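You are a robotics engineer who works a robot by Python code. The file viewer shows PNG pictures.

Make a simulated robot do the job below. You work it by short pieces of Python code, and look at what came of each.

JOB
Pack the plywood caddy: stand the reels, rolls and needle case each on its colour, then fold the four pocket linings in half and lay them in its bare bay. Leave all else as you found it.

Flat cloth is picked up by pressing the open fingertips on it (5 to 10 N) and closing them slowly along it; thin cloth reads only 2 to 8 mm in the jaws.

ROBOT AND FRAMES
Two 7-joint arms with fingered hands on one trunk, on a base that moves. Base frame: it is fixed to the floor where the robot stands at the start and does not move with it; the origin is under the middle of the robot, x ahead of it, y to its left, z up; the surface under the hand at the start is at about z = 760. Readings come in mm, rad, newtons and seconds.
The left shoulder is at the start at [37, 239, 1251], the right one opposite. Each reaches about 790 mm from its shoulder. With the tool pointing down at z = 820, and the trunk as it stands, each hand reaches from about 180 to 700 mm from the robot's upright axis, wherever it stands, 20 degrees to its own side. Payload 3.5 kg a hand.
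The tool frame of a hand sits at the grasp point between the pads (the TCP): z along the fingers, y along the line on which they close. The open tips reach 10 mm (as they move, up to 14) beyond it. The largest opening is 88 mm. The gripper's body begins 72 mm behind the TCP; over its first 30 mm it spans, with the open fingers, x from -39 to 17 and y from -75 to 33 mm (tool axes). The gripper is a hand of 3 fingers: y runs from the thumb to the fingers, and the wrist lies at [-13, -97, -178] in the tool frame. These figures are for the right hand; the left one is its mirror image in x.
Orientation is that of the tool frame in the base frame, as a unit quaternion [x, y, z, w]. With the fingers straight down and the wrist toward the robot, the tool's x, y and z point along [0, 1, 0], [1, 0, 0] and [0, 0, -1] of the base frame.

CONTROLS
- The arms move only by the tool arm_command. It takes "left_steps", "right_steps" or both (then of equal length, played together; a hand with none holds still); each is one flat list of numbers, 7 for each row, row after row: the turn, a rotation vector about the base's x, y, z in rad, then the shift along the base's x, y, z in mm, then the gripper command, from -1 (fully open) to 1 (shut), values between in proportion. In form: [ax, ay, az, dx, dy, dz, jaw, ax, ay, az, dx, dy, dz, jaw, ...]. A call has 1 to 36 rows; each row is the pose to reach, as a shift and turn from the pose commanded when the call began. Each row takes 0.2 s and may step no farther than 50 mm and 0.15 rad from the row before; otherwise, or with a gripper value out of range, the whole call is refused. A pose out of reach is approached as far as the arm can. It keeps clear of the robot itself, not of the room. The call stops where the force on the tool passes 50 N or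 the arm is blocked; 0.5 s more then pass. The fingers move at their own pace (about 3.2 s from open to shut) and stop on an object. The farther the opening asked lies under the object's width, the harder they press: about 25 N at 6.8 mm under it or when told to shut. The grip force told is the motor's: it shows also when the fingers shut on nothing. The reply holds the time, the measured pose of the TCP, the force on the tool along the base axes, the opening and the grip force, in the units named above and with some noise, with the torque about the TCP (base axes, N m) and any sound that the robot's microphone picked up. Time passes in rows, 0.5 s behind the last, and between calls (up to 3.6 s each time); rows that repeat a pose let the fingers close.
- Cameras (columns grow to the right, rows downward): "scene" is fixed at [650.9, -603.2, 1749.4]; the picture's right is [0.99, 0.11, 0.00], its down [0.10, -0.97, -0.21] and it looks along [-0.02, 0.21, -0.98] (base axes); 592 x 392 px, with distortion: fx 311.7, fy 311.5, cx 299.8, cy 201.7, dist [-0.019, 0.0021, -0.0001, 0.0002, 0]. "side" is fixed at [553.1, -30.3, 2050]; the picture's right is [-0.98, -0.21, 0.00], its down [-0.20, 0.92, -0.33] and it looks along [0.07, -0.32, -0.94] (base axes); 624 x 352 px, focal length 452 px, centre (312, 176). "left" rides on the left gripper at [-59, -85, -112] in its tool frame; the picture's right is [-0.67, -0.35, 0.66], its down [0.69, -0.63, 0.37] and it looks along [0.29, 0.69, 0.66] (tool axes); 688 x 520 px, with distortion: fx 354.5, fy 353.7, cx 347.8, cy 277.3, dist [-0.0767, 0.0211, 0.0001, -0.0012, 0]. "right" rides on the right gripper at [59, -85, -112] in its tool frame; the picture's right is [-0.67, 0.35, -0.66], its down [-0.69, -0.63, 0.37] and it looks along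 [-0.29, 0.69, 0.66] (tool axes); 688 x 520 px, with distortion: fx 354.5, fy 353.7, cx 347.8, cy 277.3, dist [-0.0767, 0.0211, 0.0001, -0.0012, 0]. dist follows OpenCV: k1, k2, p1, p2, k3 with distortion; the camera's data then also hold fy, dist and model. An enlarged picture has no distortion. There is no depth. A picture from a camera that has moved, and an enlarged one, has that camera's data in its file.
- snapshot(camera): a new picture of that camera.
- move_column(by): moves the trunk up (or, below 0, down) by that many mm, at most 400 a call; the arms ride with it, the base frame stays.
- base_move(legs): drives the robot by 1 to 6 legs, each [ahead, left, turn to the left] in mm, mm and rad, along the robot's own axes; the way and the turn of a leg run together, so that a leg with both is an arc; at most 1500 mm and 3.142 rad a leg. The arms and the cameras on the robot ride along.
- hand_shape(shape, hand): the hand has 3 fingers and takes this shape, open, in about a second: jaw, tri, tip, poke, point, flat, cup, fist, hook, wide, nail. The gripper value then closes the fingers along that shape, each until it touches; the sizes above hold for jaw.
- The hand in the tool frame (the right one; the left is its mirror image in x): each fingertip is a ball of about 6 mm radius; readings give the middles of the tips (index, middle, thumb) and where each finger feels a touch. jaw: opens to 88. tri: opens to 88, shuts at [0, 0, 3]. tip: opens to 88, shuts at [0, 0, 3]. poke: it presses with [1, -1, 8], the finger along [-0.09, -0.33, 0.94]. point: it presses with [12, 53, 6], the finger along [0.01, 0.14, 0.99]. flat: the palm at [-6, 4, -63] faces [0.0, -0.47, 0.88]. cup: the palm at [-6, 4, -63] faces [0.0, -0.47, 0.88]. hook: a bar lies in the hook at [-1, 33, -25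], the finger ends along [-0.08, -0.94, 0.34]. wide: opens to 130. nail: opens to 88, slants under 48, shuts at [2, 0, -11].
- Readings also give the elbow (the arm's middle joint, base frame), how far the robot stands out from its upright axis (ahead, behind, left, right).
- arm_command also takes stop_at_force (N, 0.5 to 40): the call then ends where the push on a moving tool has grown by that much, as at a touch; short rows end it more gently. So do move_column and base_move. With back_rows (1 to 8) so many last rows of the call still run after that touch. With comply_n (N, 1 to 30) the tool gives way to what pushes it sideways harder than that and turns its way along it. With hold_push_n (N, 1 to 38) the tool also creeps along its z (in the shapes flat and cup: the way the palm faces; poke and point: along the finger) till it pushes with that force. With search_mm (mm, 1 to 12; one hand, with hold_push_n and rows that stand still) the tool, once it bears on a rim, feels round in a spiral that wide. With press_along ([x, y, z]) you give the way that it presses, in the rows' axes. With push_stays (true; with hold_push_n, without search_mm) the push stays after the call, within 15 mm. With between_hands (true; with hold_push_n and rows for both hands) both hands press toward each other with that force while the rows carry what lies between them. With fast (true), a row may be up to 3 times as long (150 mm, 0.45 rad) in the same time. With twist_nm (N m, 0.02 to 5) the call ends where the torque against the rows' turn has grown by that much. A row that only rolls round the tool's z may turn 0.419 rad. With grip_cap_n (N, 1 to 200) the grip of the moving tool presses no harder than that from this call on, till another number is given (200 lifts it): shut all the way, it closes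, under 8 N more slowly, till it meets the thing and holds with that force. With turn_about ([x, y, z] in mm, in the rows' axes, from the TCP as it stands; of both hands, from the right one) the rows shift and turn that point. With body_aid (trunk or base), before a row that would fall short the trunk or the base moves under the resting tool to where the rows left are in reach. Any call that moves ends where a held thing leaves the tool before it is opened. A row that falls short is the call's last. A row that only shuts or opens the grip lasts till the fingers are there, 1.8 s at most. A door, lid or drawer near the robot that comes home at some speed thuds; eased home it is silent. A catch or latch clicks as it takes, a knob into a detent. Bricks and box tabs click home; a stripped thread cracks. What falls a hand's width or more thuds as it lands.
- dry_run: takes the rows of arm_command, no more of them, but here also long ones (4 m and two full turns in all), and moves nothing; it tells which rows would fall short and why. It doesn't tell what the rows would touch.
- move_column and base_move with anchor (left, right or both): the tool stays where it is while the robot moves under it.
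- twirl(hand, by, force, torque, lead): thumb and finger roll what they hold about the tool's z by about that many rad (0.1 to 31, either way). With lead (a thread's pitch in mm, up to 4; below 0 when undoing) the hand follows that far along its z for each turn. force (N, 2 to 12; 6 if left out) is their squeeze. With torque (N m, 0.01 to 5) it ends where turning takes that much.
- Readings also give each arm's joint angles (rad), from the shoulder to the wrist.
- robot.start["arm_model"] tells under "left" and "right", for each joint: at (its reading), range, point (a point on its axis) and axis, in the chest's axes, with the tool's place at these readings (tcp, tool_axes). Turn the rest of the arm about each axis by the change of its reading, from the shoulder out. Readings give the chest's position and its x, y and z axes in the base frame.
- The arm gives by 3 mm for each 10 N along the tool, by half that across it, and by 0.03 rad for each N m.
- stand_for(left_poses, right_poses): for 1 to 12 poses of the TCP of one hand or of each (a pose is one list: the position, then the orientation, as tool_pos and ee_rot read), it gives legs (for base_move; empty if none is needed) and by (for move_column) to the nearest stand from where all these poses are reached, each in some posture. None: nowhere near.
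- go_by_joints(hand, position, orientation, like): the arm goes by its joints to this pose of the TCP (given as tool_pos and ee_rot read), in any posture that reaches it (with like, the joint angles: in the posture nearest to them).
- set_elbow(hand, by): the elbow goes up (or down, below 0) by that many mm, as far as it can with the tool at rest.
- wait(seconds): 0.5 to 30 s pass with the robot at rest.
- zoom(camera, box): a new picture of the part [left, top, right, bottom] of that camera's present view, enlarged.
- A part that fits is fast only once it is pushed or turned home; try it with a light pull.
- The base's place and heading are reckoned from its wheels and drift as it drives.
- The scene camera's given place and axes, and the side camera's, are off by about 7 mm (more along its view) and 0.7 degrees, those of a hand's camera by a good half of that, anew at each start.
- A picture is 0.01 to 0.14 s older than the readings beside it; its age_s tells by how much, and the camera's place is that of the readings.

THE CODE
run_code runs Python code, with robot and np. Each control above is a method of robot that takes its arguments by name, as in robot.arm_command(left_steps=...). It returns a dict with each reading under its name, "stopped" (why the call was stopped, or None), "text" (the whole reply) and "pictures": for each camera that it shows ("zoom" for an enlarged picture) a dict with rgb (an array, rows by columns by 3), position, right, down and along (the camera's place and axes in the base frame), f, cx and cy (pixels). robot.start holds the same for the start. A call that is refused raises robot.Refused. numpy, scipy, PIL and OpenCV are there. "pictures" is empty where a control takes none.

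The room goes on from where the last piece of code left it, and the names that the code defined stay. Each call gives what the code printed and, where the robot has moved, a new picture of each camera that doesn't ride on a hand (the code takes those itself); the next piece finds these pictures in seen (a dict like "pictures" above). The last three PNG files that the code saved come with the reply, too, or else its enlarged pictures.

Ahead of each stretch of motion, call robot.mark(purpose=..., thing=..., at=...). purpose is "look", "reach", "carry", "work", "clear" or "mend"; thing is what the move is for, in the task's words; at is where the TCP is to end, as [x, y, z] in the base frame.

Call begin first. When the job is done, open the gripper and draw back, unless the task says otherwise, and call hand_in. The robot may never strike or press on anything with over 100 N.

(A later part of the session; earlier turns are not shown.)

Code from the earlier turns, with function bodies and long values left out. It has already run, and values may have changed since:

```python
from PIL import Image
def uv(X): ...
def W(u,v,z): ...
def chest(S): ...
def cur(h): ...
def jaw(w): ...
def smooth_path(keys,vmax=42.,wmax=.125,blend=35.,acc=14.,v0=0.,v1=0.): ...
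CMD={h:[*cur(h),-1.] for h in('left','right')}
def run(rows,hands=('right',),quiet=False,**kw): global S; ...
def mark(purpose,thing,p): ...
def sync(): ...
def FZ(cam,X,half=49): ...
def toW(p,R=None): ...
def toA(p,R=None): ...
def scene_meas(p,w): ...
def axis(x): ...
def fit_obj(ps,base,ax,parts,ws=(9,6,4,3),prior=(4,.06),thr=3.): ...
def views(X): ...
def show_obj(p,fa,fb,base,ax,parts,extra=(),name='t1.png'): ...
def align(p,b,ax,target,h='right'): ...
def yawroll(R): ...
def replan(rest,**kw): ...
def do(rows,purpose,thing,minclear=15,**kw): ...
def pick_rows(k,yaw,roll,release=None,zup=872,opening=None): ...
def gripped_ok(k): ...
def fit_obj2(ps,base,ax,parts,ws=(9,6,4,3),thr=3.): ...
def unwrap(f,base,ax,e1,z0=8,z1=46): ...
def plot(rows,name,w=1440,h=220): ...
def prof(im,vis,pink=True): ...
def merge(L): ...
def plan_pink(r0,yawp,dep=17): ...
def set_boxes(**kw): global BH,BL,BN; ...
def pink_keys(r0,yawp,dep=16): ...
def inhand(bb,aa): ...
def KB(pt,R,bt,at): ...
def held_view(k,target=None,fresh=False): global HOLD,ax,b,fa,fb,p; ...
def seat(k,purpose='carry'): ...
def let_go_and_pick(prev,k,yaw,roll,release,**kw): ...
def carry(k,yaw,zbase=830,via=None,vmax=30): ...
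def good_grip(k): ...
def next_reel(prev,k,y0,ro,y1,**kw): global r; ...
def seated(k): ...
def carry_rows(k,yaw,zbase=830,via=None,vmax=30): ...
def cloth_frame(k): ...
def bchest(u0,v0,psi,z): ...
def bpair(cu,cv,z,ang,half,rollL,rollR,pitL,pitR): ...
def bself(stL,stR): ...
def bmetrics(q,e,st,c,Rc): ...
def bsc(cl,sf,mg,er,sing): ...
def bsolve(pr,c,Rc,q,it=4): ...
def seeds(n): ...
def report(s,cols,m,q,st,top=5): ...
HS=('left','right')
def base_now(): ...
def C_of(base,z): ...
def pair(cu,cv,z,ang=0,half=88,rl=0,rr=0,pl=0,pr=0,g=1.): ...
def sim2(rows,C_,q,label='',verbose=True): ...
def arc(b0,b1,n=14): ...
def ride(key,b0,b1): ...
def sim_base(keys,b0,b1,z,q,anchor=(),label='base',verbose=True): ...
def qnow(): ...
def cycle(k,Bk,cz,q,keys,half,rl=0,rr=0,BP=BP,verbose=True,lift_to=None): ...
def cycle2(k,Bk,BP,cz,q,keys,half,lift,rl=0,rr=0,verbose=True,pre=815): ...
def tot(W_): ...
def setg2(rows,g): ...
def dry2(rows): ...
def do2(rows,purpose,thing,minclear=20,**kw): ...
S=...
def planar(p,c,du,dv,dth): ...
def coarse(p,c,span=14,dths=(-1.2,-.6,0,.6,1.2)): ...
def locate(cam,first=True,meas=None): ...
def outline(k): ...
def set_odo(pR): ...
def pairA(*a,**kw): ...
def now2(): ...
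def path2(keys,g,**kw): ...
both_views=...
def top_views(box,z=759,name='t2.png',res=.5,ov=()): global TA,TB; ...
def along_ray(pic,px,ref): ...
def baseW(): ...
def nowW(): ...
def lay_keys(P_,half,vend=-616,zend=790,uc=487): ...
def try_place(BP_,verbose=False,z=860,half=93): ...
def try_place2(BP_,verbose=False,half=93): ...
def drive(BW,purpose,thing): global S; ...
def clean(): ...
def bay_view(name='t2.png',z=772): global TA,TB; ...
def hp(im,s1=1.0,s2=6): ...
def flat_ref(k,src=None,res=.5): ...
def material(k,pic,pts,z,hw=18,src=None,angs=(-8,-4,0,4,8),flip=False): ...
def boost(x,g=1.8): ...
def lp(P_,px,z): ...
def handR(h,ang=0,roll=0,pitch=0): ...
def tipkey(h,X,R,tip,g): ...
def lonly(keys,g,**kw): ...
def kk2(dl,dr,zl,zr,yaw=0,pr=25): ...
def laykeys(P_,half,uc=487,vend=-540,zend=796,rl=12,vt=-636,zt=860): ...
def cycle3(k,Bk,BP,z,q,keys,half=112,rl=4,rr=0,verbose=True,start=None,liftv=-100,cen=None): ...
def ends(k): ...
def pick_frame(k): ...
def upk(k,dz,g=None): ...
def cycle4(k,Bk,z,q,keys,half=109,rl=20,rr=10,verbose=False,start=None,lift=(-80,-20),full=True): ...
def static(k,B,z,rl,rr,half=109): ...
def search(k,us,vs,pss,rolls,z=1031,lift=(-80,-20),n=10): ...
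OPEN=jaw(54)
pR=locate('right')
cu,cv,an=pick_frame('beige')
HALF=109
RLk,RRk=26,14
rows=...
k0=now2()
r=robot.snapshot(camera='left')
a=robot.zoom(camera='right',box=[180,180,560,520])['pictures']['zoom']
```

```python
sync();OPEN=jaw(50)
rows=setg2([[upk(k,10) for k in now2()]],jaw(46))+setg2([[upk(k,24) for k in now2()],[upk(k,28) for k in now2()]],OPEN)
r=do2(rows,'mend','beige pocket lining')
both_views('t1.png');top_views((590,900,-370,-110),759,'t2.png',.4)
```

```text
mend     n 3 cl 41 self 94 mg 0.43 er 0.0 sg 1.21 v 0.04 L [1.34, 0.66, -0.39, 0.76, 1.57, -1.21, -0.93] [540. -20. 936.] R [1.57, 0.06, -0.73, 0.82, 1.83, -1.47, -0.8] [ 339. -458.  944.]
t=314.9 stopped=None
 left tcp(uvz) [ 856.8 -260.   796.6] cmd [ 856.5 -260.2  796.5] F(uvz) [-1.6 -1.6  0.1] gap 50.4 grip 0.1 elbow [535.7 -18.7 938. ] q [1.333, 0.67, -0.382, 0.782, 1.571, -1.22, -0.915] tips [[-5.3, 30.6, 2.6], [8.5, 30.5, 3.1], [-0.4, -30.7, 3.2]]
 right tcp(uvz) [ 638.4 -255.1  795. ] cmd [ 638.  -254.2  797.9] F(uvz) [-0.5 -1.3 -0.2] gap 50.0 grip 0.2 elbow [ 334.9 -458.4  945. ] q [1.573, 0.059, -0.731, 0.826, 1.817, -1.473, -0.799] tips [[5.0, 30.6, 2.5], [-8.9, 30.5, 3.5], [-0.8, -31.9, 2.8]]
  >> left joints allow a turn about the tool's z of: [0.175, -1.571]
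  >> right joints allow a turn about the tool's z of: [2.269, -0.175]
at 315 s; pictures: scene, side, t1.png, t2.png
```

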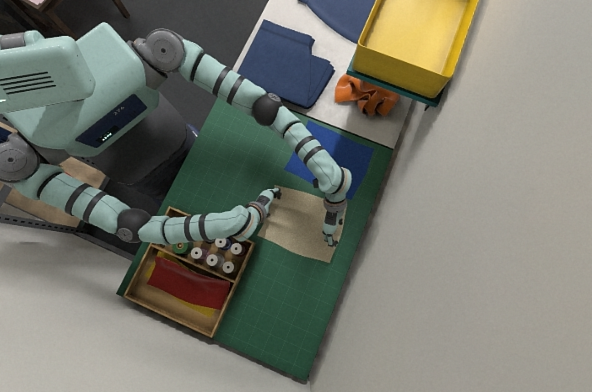

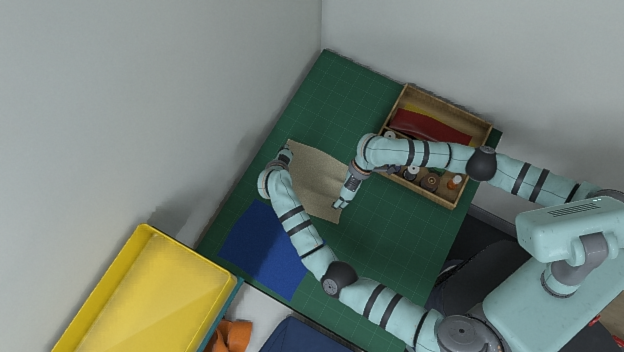

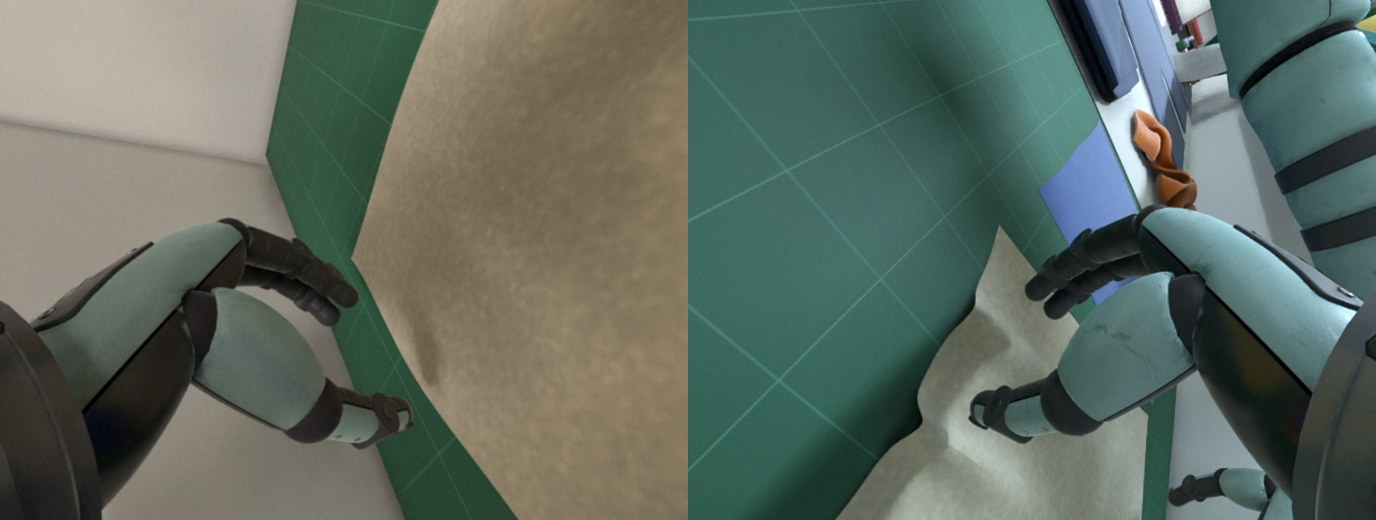

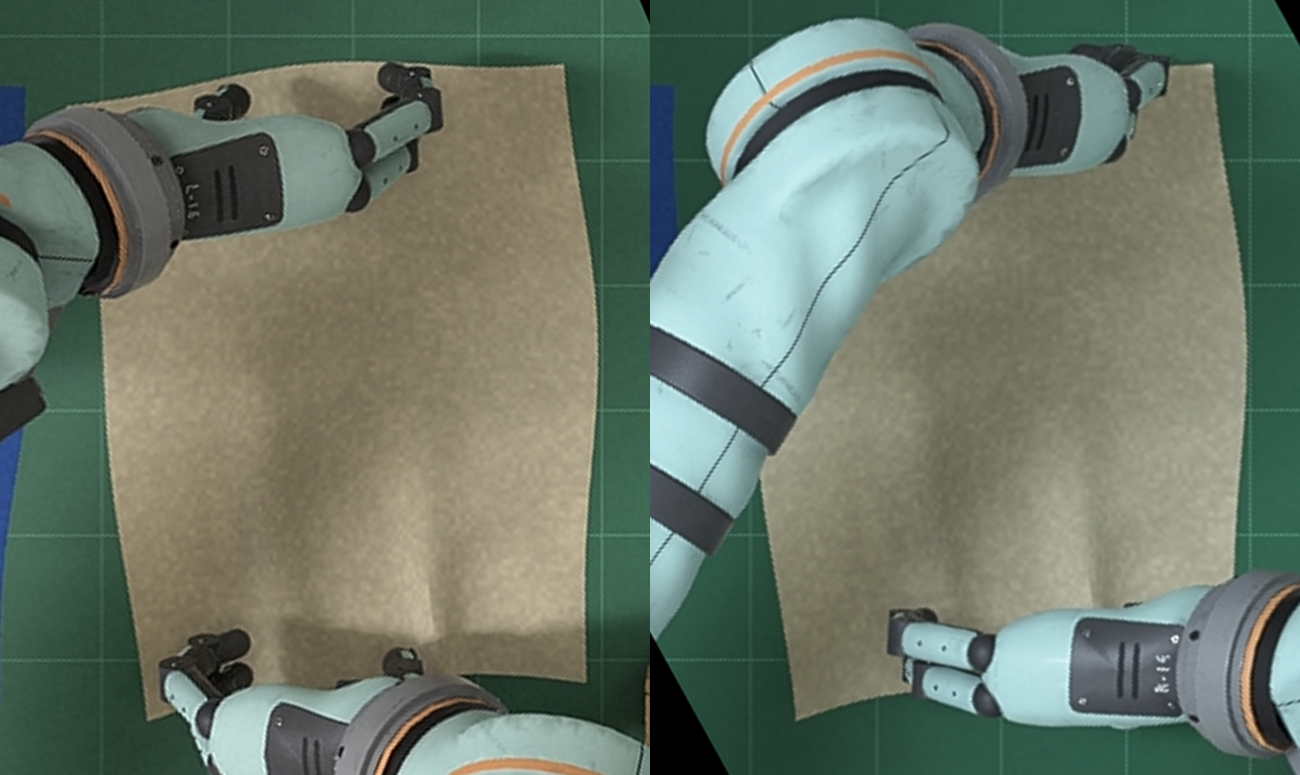

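```python
TA=FZ('scene',W(746,-245,760),85);TB=FZ('side',W(746,-245,760),95)
pts=[(u_,v_) for u_ in(675,720,770,815) for v_ in(-195,-225,-255,-285,-315)]
for pic in(TA,):
    for x in material('beige',pic,pts,763,hw=14,angs=(-10,-7,-4,0,4,7,10)): print(x)
```

```text
(675, -195, 0.88, -66.5, 63.5, -10.0)
(675, -225, 0.74, -69.0, 29.0, -7.0)
(675, -255, 0.9, -73.0, -2.0, -7.0)
(675, -285, 0.64, -23.5, 91.5, -10.0)
(675, -315, 0.93, -76.5, -69.5, 0.0)
(720, -195, 0.93, -21.0, 57.5, -7.0)
(720, -225, 0.9, -24.5, 24.0, -7.0)
(720, -255, 0.89, -27.0, -7.5, -4.0)
(720, -285, 0.85, -29.5, -39.0, -4.0)
(720, -315, 0.91, -30.5, -70.0, 0.0)
(770, -195, 0.89, 29.5, 51.5, -7.0)
(770, -225, 0.9, 26.5, 20.0, -4.0)
(770, -255, 0.86, 24.0, -11.0, -4.0)
(770, -285, 0.92, 22.0, -41.5, -4.0)
(770, -315, 0.87, 20.5, -72.0, -4.0)
(815, -195, 0.45, 51.0, 99.5, -4.0)
(815, -225, 0.71, 46.5, 93.0, 0.0)
(815, -255, 0.49, -12.5, 55.5, -7.0)
(815, -285, 0.9, 68.0, -44.5, -4.0)
(815, -315, 0.91, 66.0, -74.5, -4.0)
at 315 s; pictures: 994_zoom.png, 995_zoom.png
```

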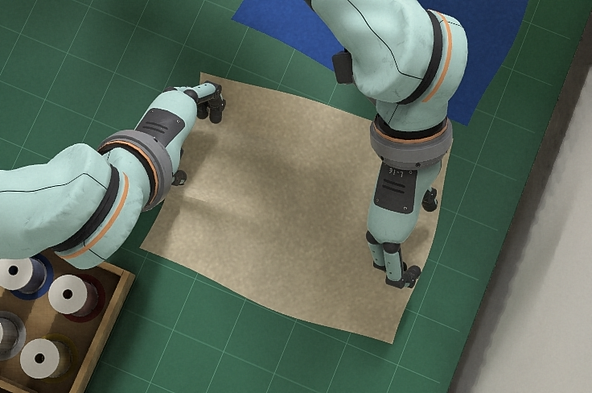

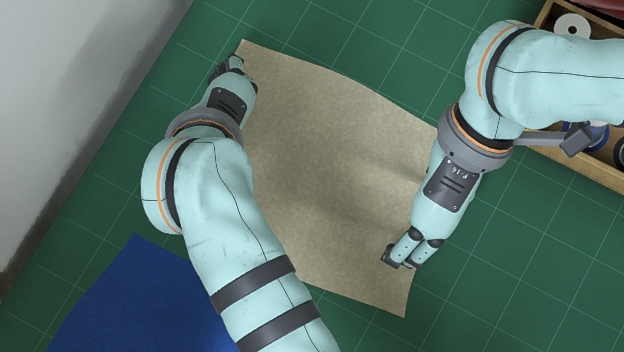

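```python
sync();an=5.;OPEN=jaw(46)
def hk(h,u_,v_,z_,g,roll,pitch=0,ang=None): return toA(W(u_,v_,z_),handR(h,an if ang is None else ang,roll,pitch))+(g,)
kL=hk('left',850,-238.5,795,jaw(50),26,2);kR=hk('right',640,-257,773,OPEN,12,-1)
rows=smooth_path([now2(),[kL,hk('right',640,-256,790,OPEN,12,-1)],[kL,kR]],vmax=14,blend=8);rows=[[r_[0][:2]+(jaw(50),),r_[1][:2]+(OPEN,)] for r_ in rows]
r=do2(rows,'reach','beige pocket lining')
r=run([[kR]]*4,('right',),hold_push_n=7,press_along=[0,0,-1])
k=tuple(CMD['right']);r=run([[k[:2]+(1.,)]]*2,('right',),hold_push_n=7,press_along=[0,0,-1])
both_views('t1.png');top_views((590,900,-370,-110),759,'t2.png',.4)
```

```text
reach    n 3 cl 28 self 89 mg 0.34 er 0.0 sg 1.17 v 0.12 L [1.28, 0.7, -0.42, 0.92, 1.48, -1.18, -0.73] [538.  -2. 924.] R [1.59, 0.02, -0.69, 0.64, 1.89, -1.54, -0.98] [ 343. -446.  948.]
t=315.9 stopped=None
 left tcp(uvz) [ 847.8 -257.2  796.9] cmd [ 848.9 -256.8  796.1] F(uvz) [ 0.2 -2.  -0.2] gap 50.4 grip 0.0 elbow [531.9   1.  925. ] q [1.264, 0.709, -0.412, 0.951, 1.48, -1.178, -0.726] tips [[-5.3, 30.6, 2.6], [8.5, 30.5, 3.1], [-0.4, -30.7, 3.2]]
 right tcp(uvz) [ 638.5 -269.4  773.8] cmd [ 638.5 -270.2  774.1] F(uvz) [0.2 0.4 0.7] gap 45.5 grip 0.1 elbow [ 337.9 -444.   951. ] q [1.6, 0.012, -0.688, 0.627, 1.894, -1.55, -0.981] tips [[5.0, 28.5, 2.3], [-9.1, 28.8, 3.3], [-0.3, -29.0, 2.9]]
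  >> left joints allow a turn about the tool's z of: [0.349, -1.745]
  >> right joints allow a turn about the tool's z of: [2.443, 0.0]
t=317.2 stopped=None
 right tcp(uvz) [ 638.  -269.5  770.1] cmd [ 638.  -269.5  770.1] F(uvz) [ 1.9 -1.   7.6] gap 45.8 grip 0.0 elbow [ 337.6 -443.   950. ] q [1.597, 0.007, -0.689, 0.618, 1.885, -1.541, -0.991] tips [[5.5, 27.6, 2.6], [-9.1, 28.8, 3.3], [-0.7, -29.7, 2.9]]
  >> left_mean force: [-0.37, -2.03, -0.33]
  >> right_mean force: [0.76, -0.81, 4.46]
  >> right_touch: [[8.9, 29.9, 9.9], -, [3.1, -34.4, 10.2]]
  >> right joints allow a turn about the tool's z of: [2.269, 0.0]
t=320.7 stopped=None
 right tcp(uvz) [ 639.2 -268.6  769.2] cmd [ 639.2 -268.6  769.2] F(uvz) [ 4.  -0.7  6.9] gap 0.0 grip 25.0 elbow [ 338.  -440.8  950. ] q [1.599, 0.003, -0.684, 0.607, 1.887, -1.536, -1.0] tips [[7.0, 15.2, 3.0], [-8.1, -10.5, -1.4], [0.6, 15.1, -3.0]]
  >> left_mean force: [-0.4, -1.78, -0.38]
  >> right_mean force: [3.37, -1.8, 5.73]
  >> right joints allow a turn about the tool's z of: [2.269, 0.0]
at 321 s; pictures: scene, side, t1.png, t2.png
```

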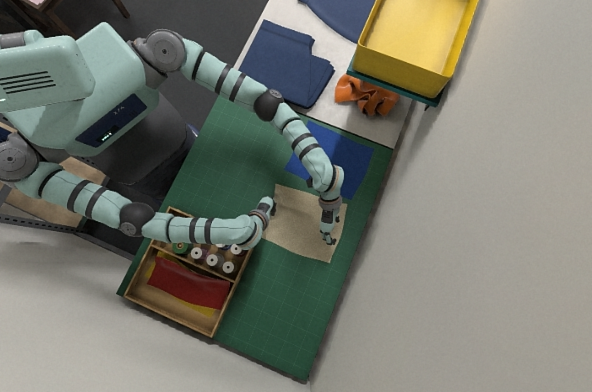

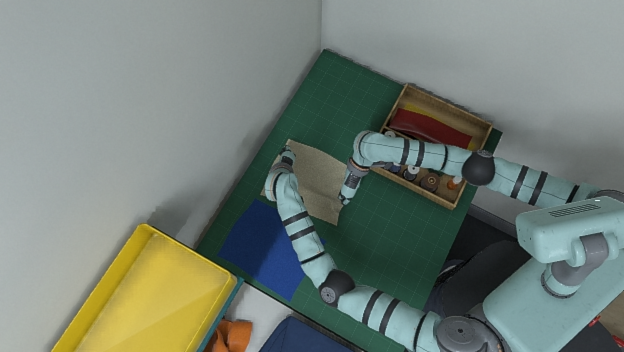

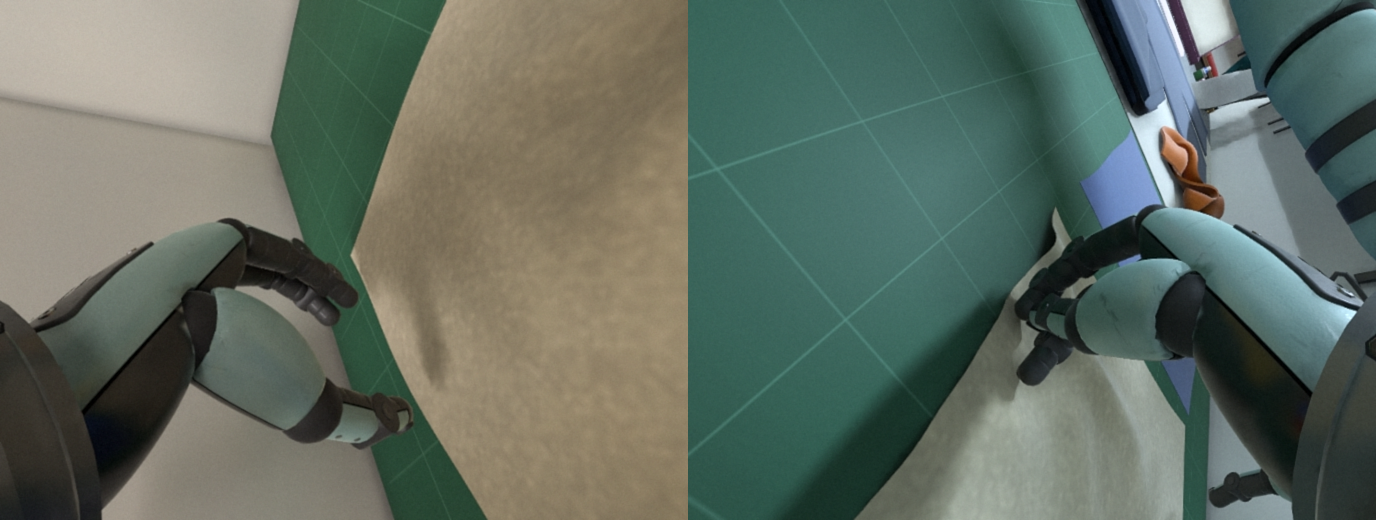

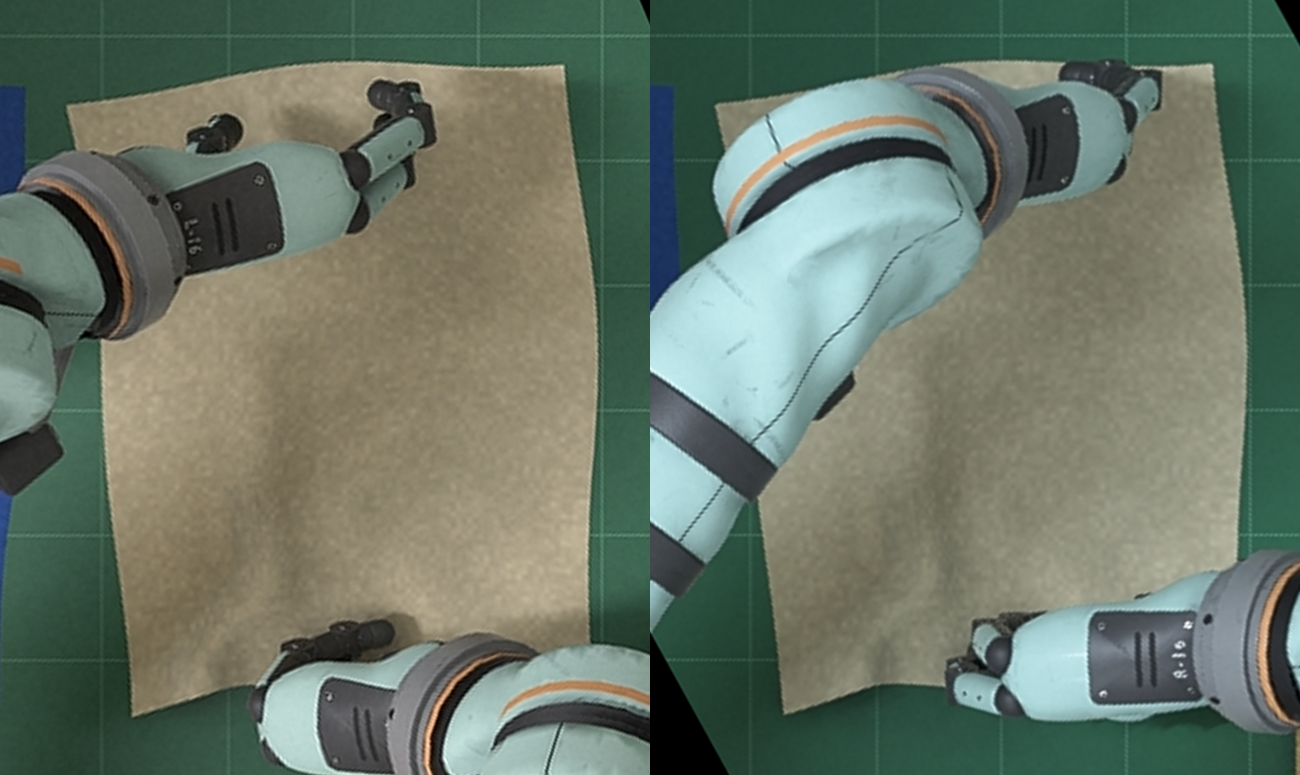

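```python
k0=tuple(CMD['right']);p0=uv(toW(k0[0]));print(p0)
k1=hk('right',p0[0]-130,p0[1]+6,p0[2],1.,8,-1,ang=0)
rows=smooth_path([[k0],[k1]],vmax=14,acc=5)
q,w=sim2([[now2()[0],r_[0]] for r_ in rows],chest(S),qnow(),'drag')
for a_,b__ in((725,510),(760,545)):
    q2,w=sim2(smooth_path([[now2()[0],k1],[hk('left',a_,-245,768,1,0,0,0),hk('right',b__,-250,768,1,0,0,0)]]),chest(S),q,'upright')
```

```text
[ 640.6 -255.4  768.1]
drag     n12 cl 24 self 93 mg 0.36 er 0.0 sg 1.18 v 0.13 L [1.28, 0.69, -0.42, 0.92, 1.48, -1.18, -0.74] [537.  -3. 924.] R [1.28, 0.32, -0.84, 1.56, 1.78, -1.55, -0.34] [ 283. -540.  875.]
upright  n 7 cl 30 self 124 mg 0.64 er 0.0 sg 1.13 v 0.10 L [1.16, 0.74, -0.45, 1.17, 1.85, -1.58, -0.33] [527.  26. 903.] R [1.34, 0.29, -0.87, 1.44, 1.93, -1.63, -0.3] [ 297. -530.  891.]
upright  n 7 cl 31 self 124 mg 0.60 er 0.0 sg 1.17 v 0.10 L [1.27, 0.68, -0.43, 0.9, 1.85, -1.6, -0.48] [535.  -7. 920.] R [1.41, 0.22, -0.84, 1.22, 1.95, -1.64, -0.41] [ 312. -508.  904.]
at 321 s; pictures: none, as the robot has not moved
```

```python
k1=hk('right',p0[0]-100,p0[1]+5,p0[2],1.,9,-1,ang=0)
rows=smooth_path([[k0],[k1]],vmax=14,acc=5)
q,w=sim2([[now2()[0],r_[0]] for r_ in rows],chest(S),qnow(),'drag')
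mark('mend','beige pocket lining',k1[0]);r=run(rows,('right',),hold_push_n=6,press_along=[0,0,-1])
both_views('t1.png');top_views((490,800,-370,-110),759,'t2.png',.4)
```

```text
drag     n10 cl 24 self 93 mg 0.36 er 0.0 sg 1.18 v 0.12 L [1.28, 0.69, -0.42, 0.92, 1.48, -1.18, -0.74] [537.  -3. 924.] R [1.32, 0.27, -0.82, 1.42, 1.79, -1.54, -0.44] [ 294. -526.  884.]
t=323.1 stopped=None
 right tcp(uvz) [ 538.  -261.8  768.8] cmd [ 538.  -261.8  768.8] F(uvz) [ 7.1 -1.7  5.4] gap 0.0 grip 24.9 elbow [ 290.7 -526.9  884. ] q [1.319, 0.265, -0.822, 1.433, 1.778, -1.543, -0.422] tips [[6.5, 15.1, 1.3], [-8.1, -10.5, -1.4], [0.6, 15.1, -3.0]]
  >> right joints allow a turn about the tool's z of: [2.094, -1.396]
at 323 s; pictures: scene, side, t1.png, t2.png
```

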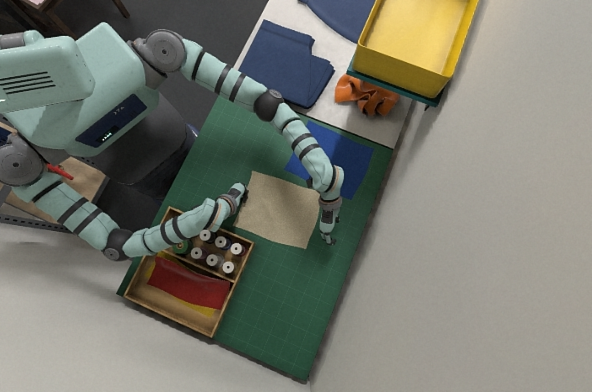

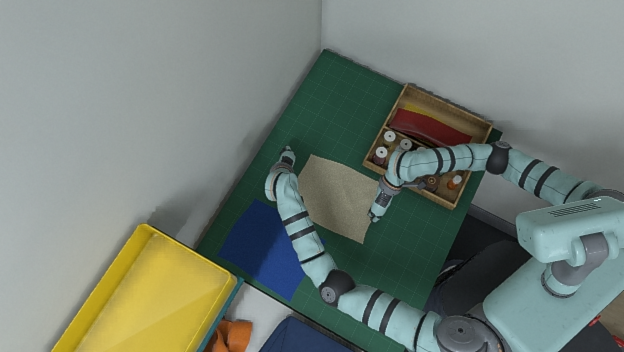

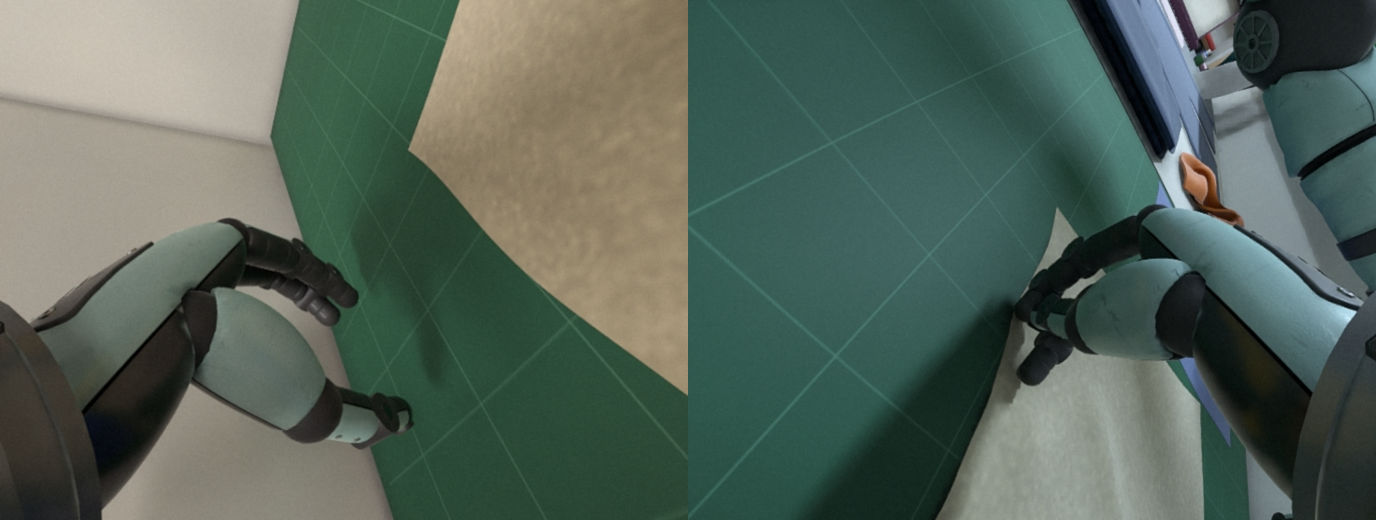

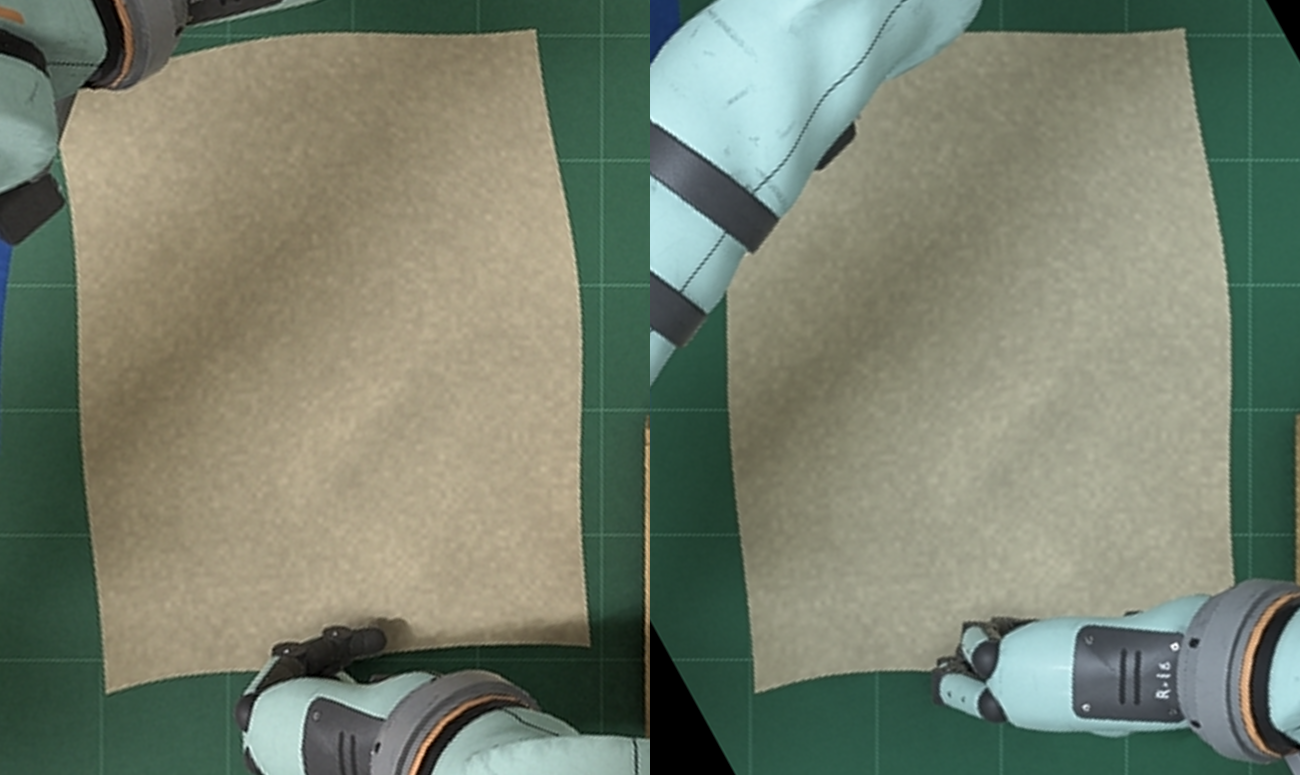

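```python
def fit_cloth(k,cen,z=760,angs=(-10,-8,-6,-4,-2,0,2,4,6,8,10),span=(85,65),thr=.8):
    pic=FZ('scene',W(cen[0],cen[1],z),85);pts=[(cen[0]+a_,cen[1]+b__) for a_ in np.linspace(-span[0],span[0],5) for b__ in np.linspace(-span[1],span[1],5)]
    m=np.array([x for x in material(k,pic,pts,z,hw=14,angs=angs) if x[2]>thr]);keep=np.ones(len(m),bool)
    for it in range(4):
        A=np.c_[m[:,3],m[:,4],np.ones(len(m))];M_=np.linalg.lstsq(A[keep],m[keep,:2],rcond=None)[0];e=np.linalg.norm(A@M_-m[:,:2],axis=1);keep=e<max(2,np.median(e)*2.5)
    print('n',keep.sum(),'of',len(m),'res',e[keep].mean().round(2),'ang',np.degrees(np.arctan2(M_[0,1],M_[0,0])).round(1),'scale',np.linalg.norm(M_[:2],axis=1).round(3))
    return lambda x,y:np.array([x,y,1.])@M_,np.degrees(np.arctan2(M_[0,1],M_[0,0]))
Fm,an=fit_cloth('beige',(660,-238))
print([Fm(x,-1).round(1) for x in(-122,-104,0,108,130)])
Image.fromarray(np.zeros((8,8,3),np.uint8)).save('t1.png')
```

```text
n 25 of 25 res 0.33 ang 5.1 scale [1. 1.]
[array([ 534.6, -250. ]), array([ 552.5, -248.3]), array([ 655.7, -239.1]), array([ 762.9, -229.4]), array([ 784.8, -227.4])]
at 323 s; pictures: t1.png
```

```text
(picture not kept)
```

```python
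sync();OPEN=jaw(46)
kL=hk('left',760,-229.6,797,jaw(50),0,0);kRu=hk('right',550,-248.5,786,OPEN,1,0);kR=hk('right',552.5,-248.3,771,OPEN,0,0)
n0=now2();rows=smooth_path([n0,[hk('left',838,-237,797,0,22,2),upk(n0[1],14)],[kL,kRu]],vmax=26,blend=8)
rows=[[r_[0][:2]+(jaw(50),),r_[1][:2]+(1. if i==0 else OPEN,)] for i,r_ in enumerate(rows)]
rows+=[[kL,kRu],[kL,upk(kR,5)],[kL,kR]]
print(len(rows));r=do2(rows,'reach','beige pocket lining')
print(S['right_fingertips'])
r=run([[kR]]*4,('right',),hold_push_n=7)
k=tuple(CMD['right']);r=run([[k[:2]+(1.,)]]*2,('right',),hold_push_n=7)
both_views('t1.png');top_views((490,800,-370,-110),759,'t2.png',.4)
```

```text
9
reach    n 9 cl 36 self 122 mg 0.57 er 0.0 sg 1.11 v 0.11 L [1.25, 0.76, -0.42, 1.05, 1.86, -1.61, -0.31] [537.  18. 925.] R [1.45, 0.17, -0.83, 1.11, 2.02, -1.71, -0.52] [ 321. -494.  914.]
t=325.8 stopped=None
 left tcp(uvz) [ 759.4 -245.7  796.8] cmd [ 759.2 -245.7  798.1] F(uvz) [ 0.4 -1.2 -0.7] gap 50.4 grip 0.1 elbow [532.8  19.  927. ] q [1.243, 0.764, -0.421, 1.056, 1.861, -1.616, -0.3] tips [[-5.3, 30.6, 2.6], [8.5, 30.5, 3.1], [-0.4, -30.7, 3.2]]
 right tcp(uvz) [ 550.4 -259.6  770.3] cmd [ 551.3 -259.3  772.1] F(uvz) [-0.  -0.5  1.2] gap 45.1 grip 0.0 elbow [ 316.7 -495.2  914. ] q [1.45, 0.171, -0.829, 1.122, 2.014, -1.7, -0.508] tips [[4.5, 28.5, 3.4], [-10.0, 29.1, 3.2], [0.5, -28.9, 2.1]]
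  >> left joints allow a turn about the tool's z of: [0.524, -2.793]
  >> right joints allow a turn about the tool's z of: [2.618, -0.524]
[[4.5, 28.5, 3.4], [-10.0, 29.1, 3.2], [0.5, -28.9, 2.1]]
t=327.1 stopped=None
 right tcp(uvz) [ 550.4 -259.4  769.6] cmd [ 550.4 -259.4  769.6] F(uvz) [-0.9 -0.1  7.9] gap 45.8 grip 0.0 elbow [ 316.4 -494.2  914. ] q [1.45, 0.168, -0.826, 1.11, 2.016, -1.7, -0.518] tips [[4.6, 28.6, 2.6], [-10.0, 29.1, 3.2], [0.3, -29.9, 2.1]]
  >> left_mean force: [-0.07, -1.39, -0.55]
  >> right_mean force: [-0.87, -0.27, 5.54]
  >> right joints allow a turn about the tool's z of: [2.618, -0.524]
t=330.7 stopped=None
 right tcp(uvz) [ 550.7 -259.   769.1] cmd [ 550.7 -259.   769.1] F(uvz) [1.  1.9 5.8] gap 9.1 grip 25.2 elbow [ 316.4 -494.2  913. ] q [1.449, 0.166, -0.827, 1.112, 2.012, -1.696, -0.517] tips [[6.4, 7.4, 3.2], [-9.7, 15.1, 0.8], [-0.5, 4.4, -2.7]]
  >> left_mean force: [-0.37, -0.97, -0.11]
  >> right_mean force: [0.91, 0.22, 5.42]
  >> right joints allow a turn about the tool's z of: [2.618, -0.524]
at 331 s; pictures: scene, side, t1.png, t2.png
```

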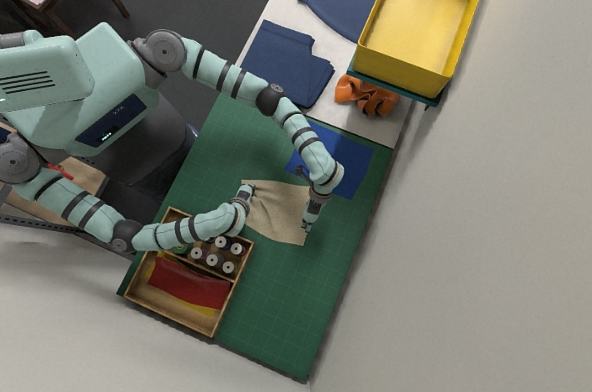

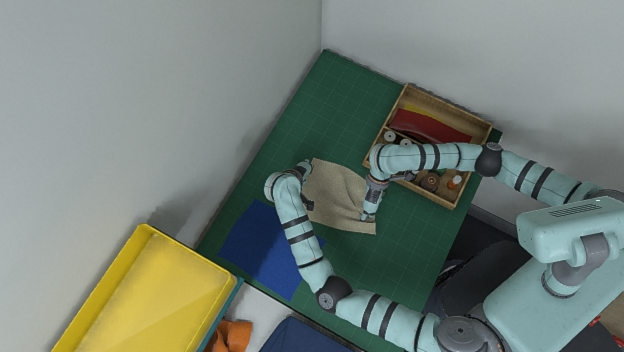

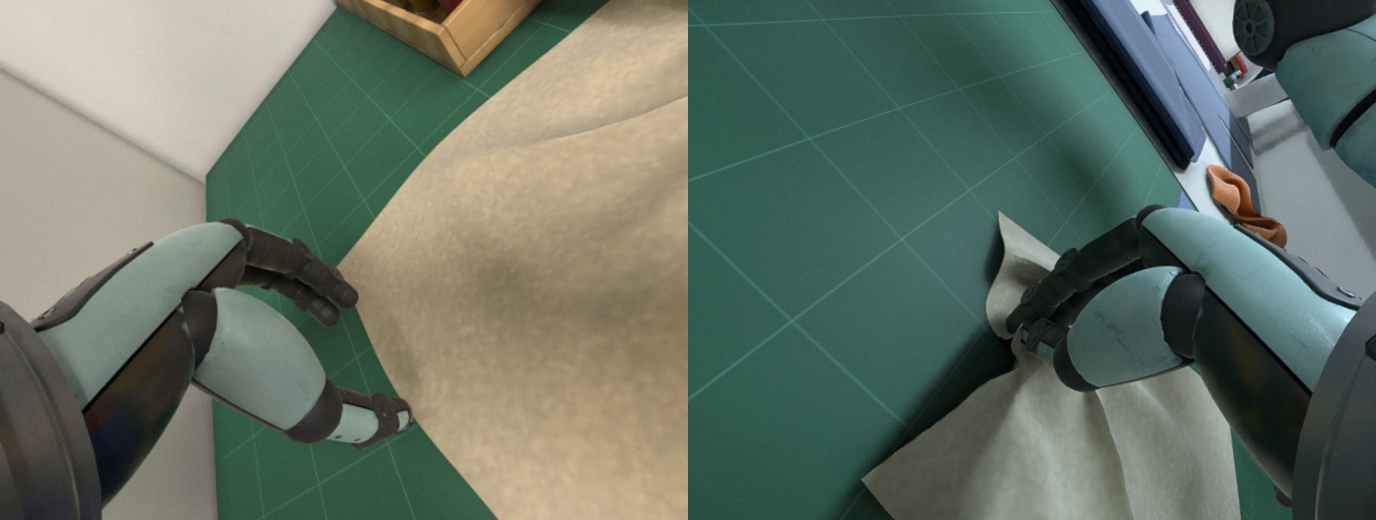

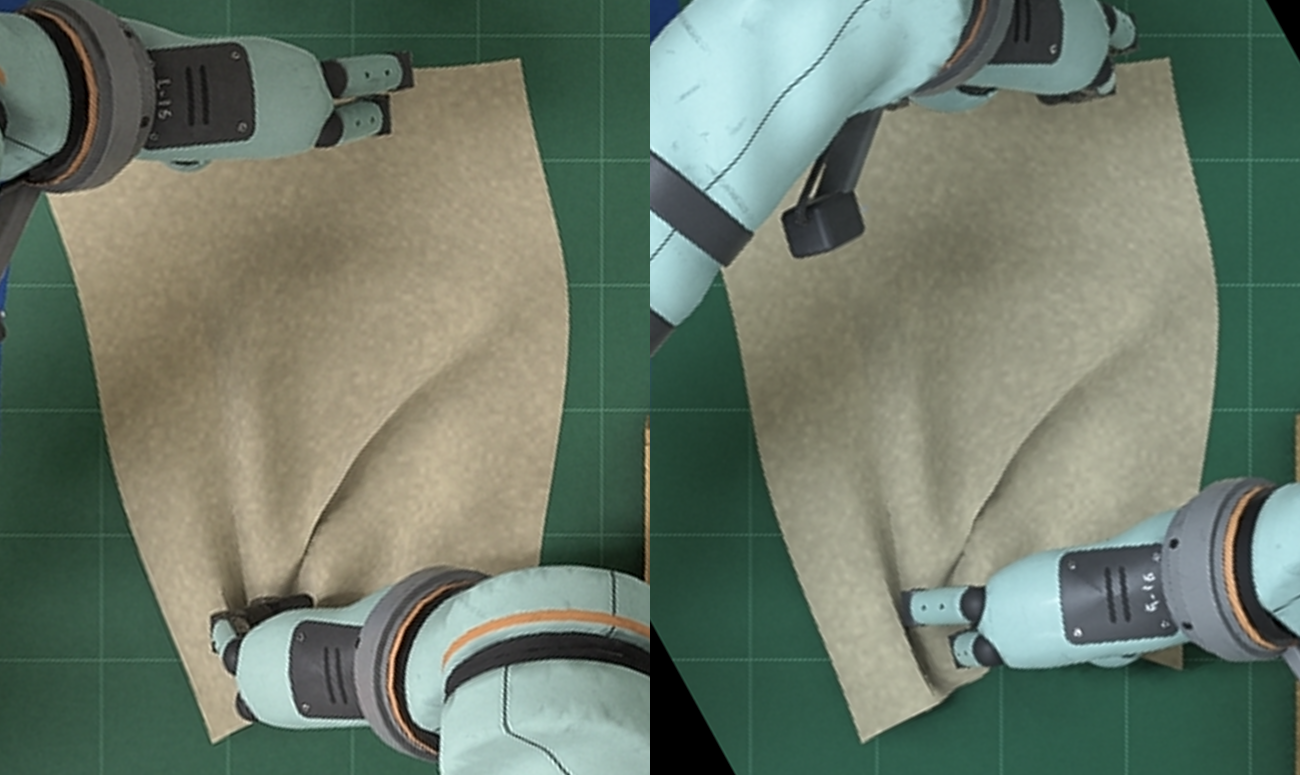

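```python
k=tuple(CMD['right']);mark('carry','beige pocket lining',upk(k,30)[0])
r=run([[upk(k,d_,1.)] for d_ in(8,20,30,34)],('right',))
both_views('t1.png');top_views((490,800,-370,-110),759,'t2.png',.4)
pic=TA
for x in material('beige',pic,[(u_,v_) for u_ in(600,650,700) for v_ in(-175,-200,-225,-250,-275,-300)],763,hw=12,angs=(-16,-12,-8,-4,0,4,8)): print(x)
```

```text
t=332.5 stopped=None
 right tcp(uvz) [ 550.9 -259.6  800.3] cmd [ 550.7 -259.   803.1] F(uvz) [ 1.2 -0.7  0.3] gap 4.5 grip 25.3 elbow [ 321.9 -498.8  929. ] q [1.499, 0.192, -0.817, 1.15, 2.066, -1.738, -0.447] tips [[4.5, 2.0, 2.2], [-10.2, 16.2, 2.7], [-2.3, 8.0, -3.4]]
  >> right joints allow a turn about the tool's z of: [2.618, -0.698]
(600, -175, 0.82, -25.5, 81.0, -12.0)
(600, -200, 0.88, -31.0, 56.5, -12.0)
(600, -225, 0.74, 20.5, 102.5, 8.0)
(600, -250, 0.85, -49.5, -19.0, 0.0)
(600, -275, 0.76, -52.0, -45.0, 4.0)
(600, -300, 0.54, -109.0, -38.0, -4.0)
(650, -175, 0.91, 23.5, 69.5, -12.0)
(650, -200, 0.69, 18.0, 44.5, -12.0)
(650, -225, 0.85, 12.5, 14.5, -12.0)
(650, -250, 0.93, 8.5, -11.0, -8.0)
(650, -275, 0.51, 46.0, -34.0, -16.0)
(650, -300, 0.81, -2.5, -70.0, 0.0)
(700, -175, 0.9, 73.0, 58.0, -12.0)
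(700, -200, 0.85, 67.0, 32.5, -12.0)
(700, -225, 0.91, 62.5, 6.5, -8.0)
(700, -250, 0.91, 58.0, -19.0, -8.0)
(700, -275, 0.92, 54.0, -44.5, -8.0)
(700, -300, 0.89, 50.0, -70.5, -8.0)
at 333 s; pictures: scene, side, t1.png, t2.png
```

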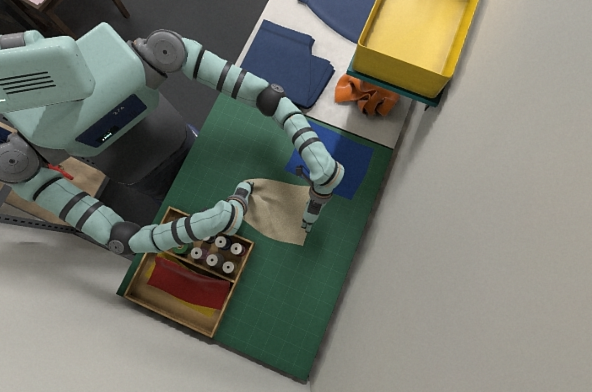

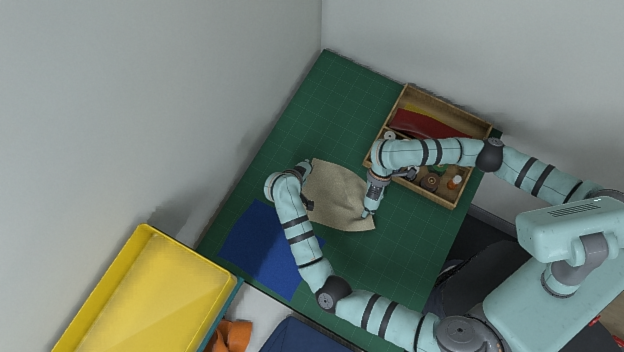

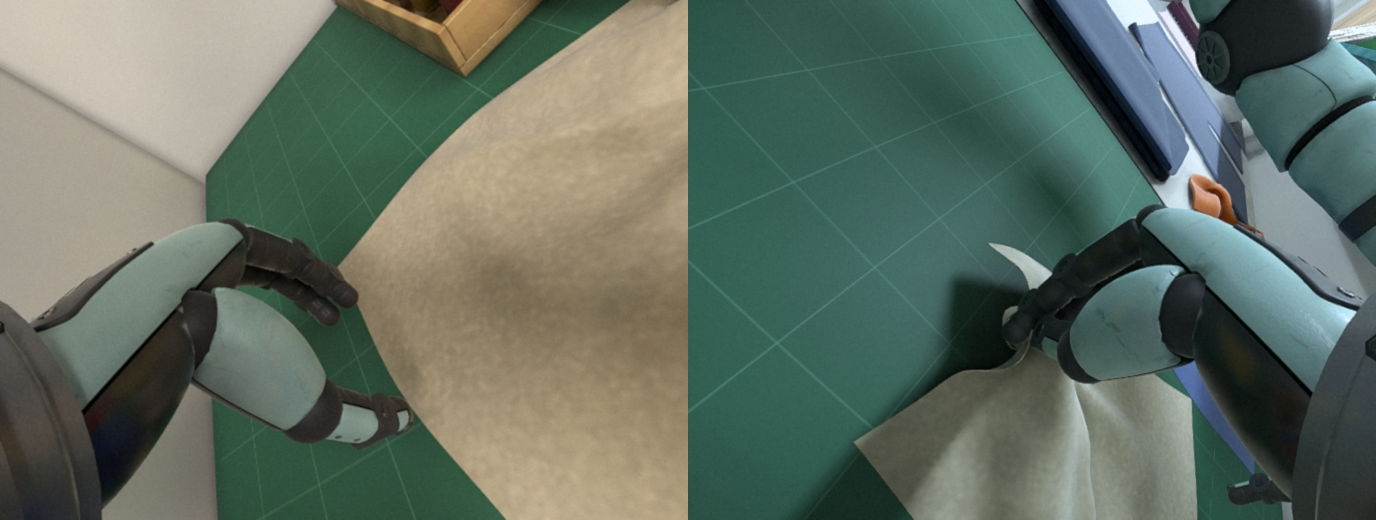

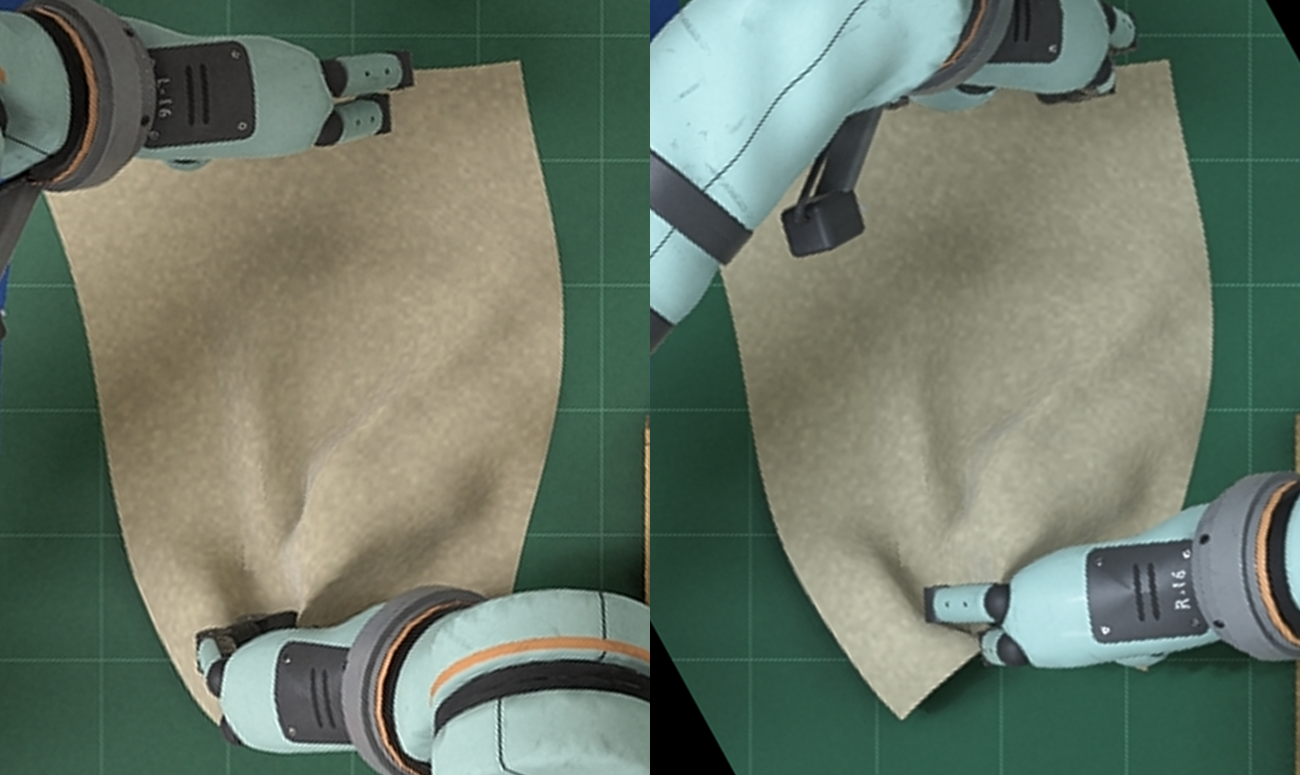

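```python
sync();k1=hk('right',518,-251,838,1.,0,0)
rows=setg2(smooth_path([[tuple(CMD['right'])],[k1]],vmax=16,acc=8),1.)
q,w=sim2([[now2()[0],r_[0]] for r_ in rows],chest(S),qnow(),'pull')
mark('carry','beige pocket lining',k1[0]);r=run(rows,('right',))
both_views('t1.png');top_views((490,800,-370,-110),759,'t2.png',.4)
for x in material('beige',TA,[(u_,v_) for u_ in(630,660,690) for v_ in(-175,-200,-225,-250,-275,-300)],761,hw=12,angs=(-16,-12,-8,-4,0,4,8)): print(x)
```

```text
pull     n 5 cl 61 self 117 mg 0.61 er 0.0 sg 1.12 v 0.07 L [1.25, 0.75, -0.42, 1.04, 1.86, -1.61, -0.31] [537.  17. 925.] R [1.5, 0.3, -0.82, 1.39, 2.13, -1.76, -0.27] [ 319. -528.  936.]
t=335.4 stopped=None
 right tcp(uvz) [ 517.  -261.4  839. ] cmd [ 516.7 -261.2  839.1] F(uvz) [ 0.7  0.9 -1. ] gap 4.2 grip 24.9 elbow [ 315.9 -527.7  940. ] q [1.513, 0.293, -0.829, 1.381, 2.142, -1.766, -0.264] tips [[4.5, 2.0, 2.2], [-8.9, 16.5, 3.6], [-2.3, 9.5, -3.0]]
  >> right joints allow a turn about the tool's z of: [2.618, -1.047]
(630, -175, 0.92, 53.0, 67.0, -16.0)
(630, -200, 0.93, 45.5, 43.0, -16.0)
(630, -225, 0.74, 38.0, 18.0, -16.0)
(630, -250, 0.88, 22.0, -27.0, -4.0)
(630, -275, 0.5, 22.0, -58.5, 8.0)
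(630, -300, 0.92, 22.0, -85.5, 0.0)
(660, -175, 0.89, 82.0, 58.0, -16.0)
(660, -200, 0.83, 74.5, 34.0, -16.0)
(660, -225, 0.89, 66.5, 9.5, -16.0)
(660, -250, 0.53, 52.5, -27.5, -4.0)
(660, -275, 0.61, 51.5, -57.0, 4.0)
(660, -300, 0.88, 51.5, -85.5, 0.0)
(690, -175, 0.92, 110.5, 48.5, -16.0)
(690, -200, 0.9, 103.0, 24.5, -16.0)
(690, -225, 0.92, 95.5, 1.0, -16.0)
(690, -250, 0.63, 88.5, -25.0, -12.0)
(690, -275, 0.75, 46.5, 88.5, -16.0)
(690, -300, 0.87, 81.5, -85.5, 0.0)
at 337 s; pictures: scene, side, t1.png, t2.png
```

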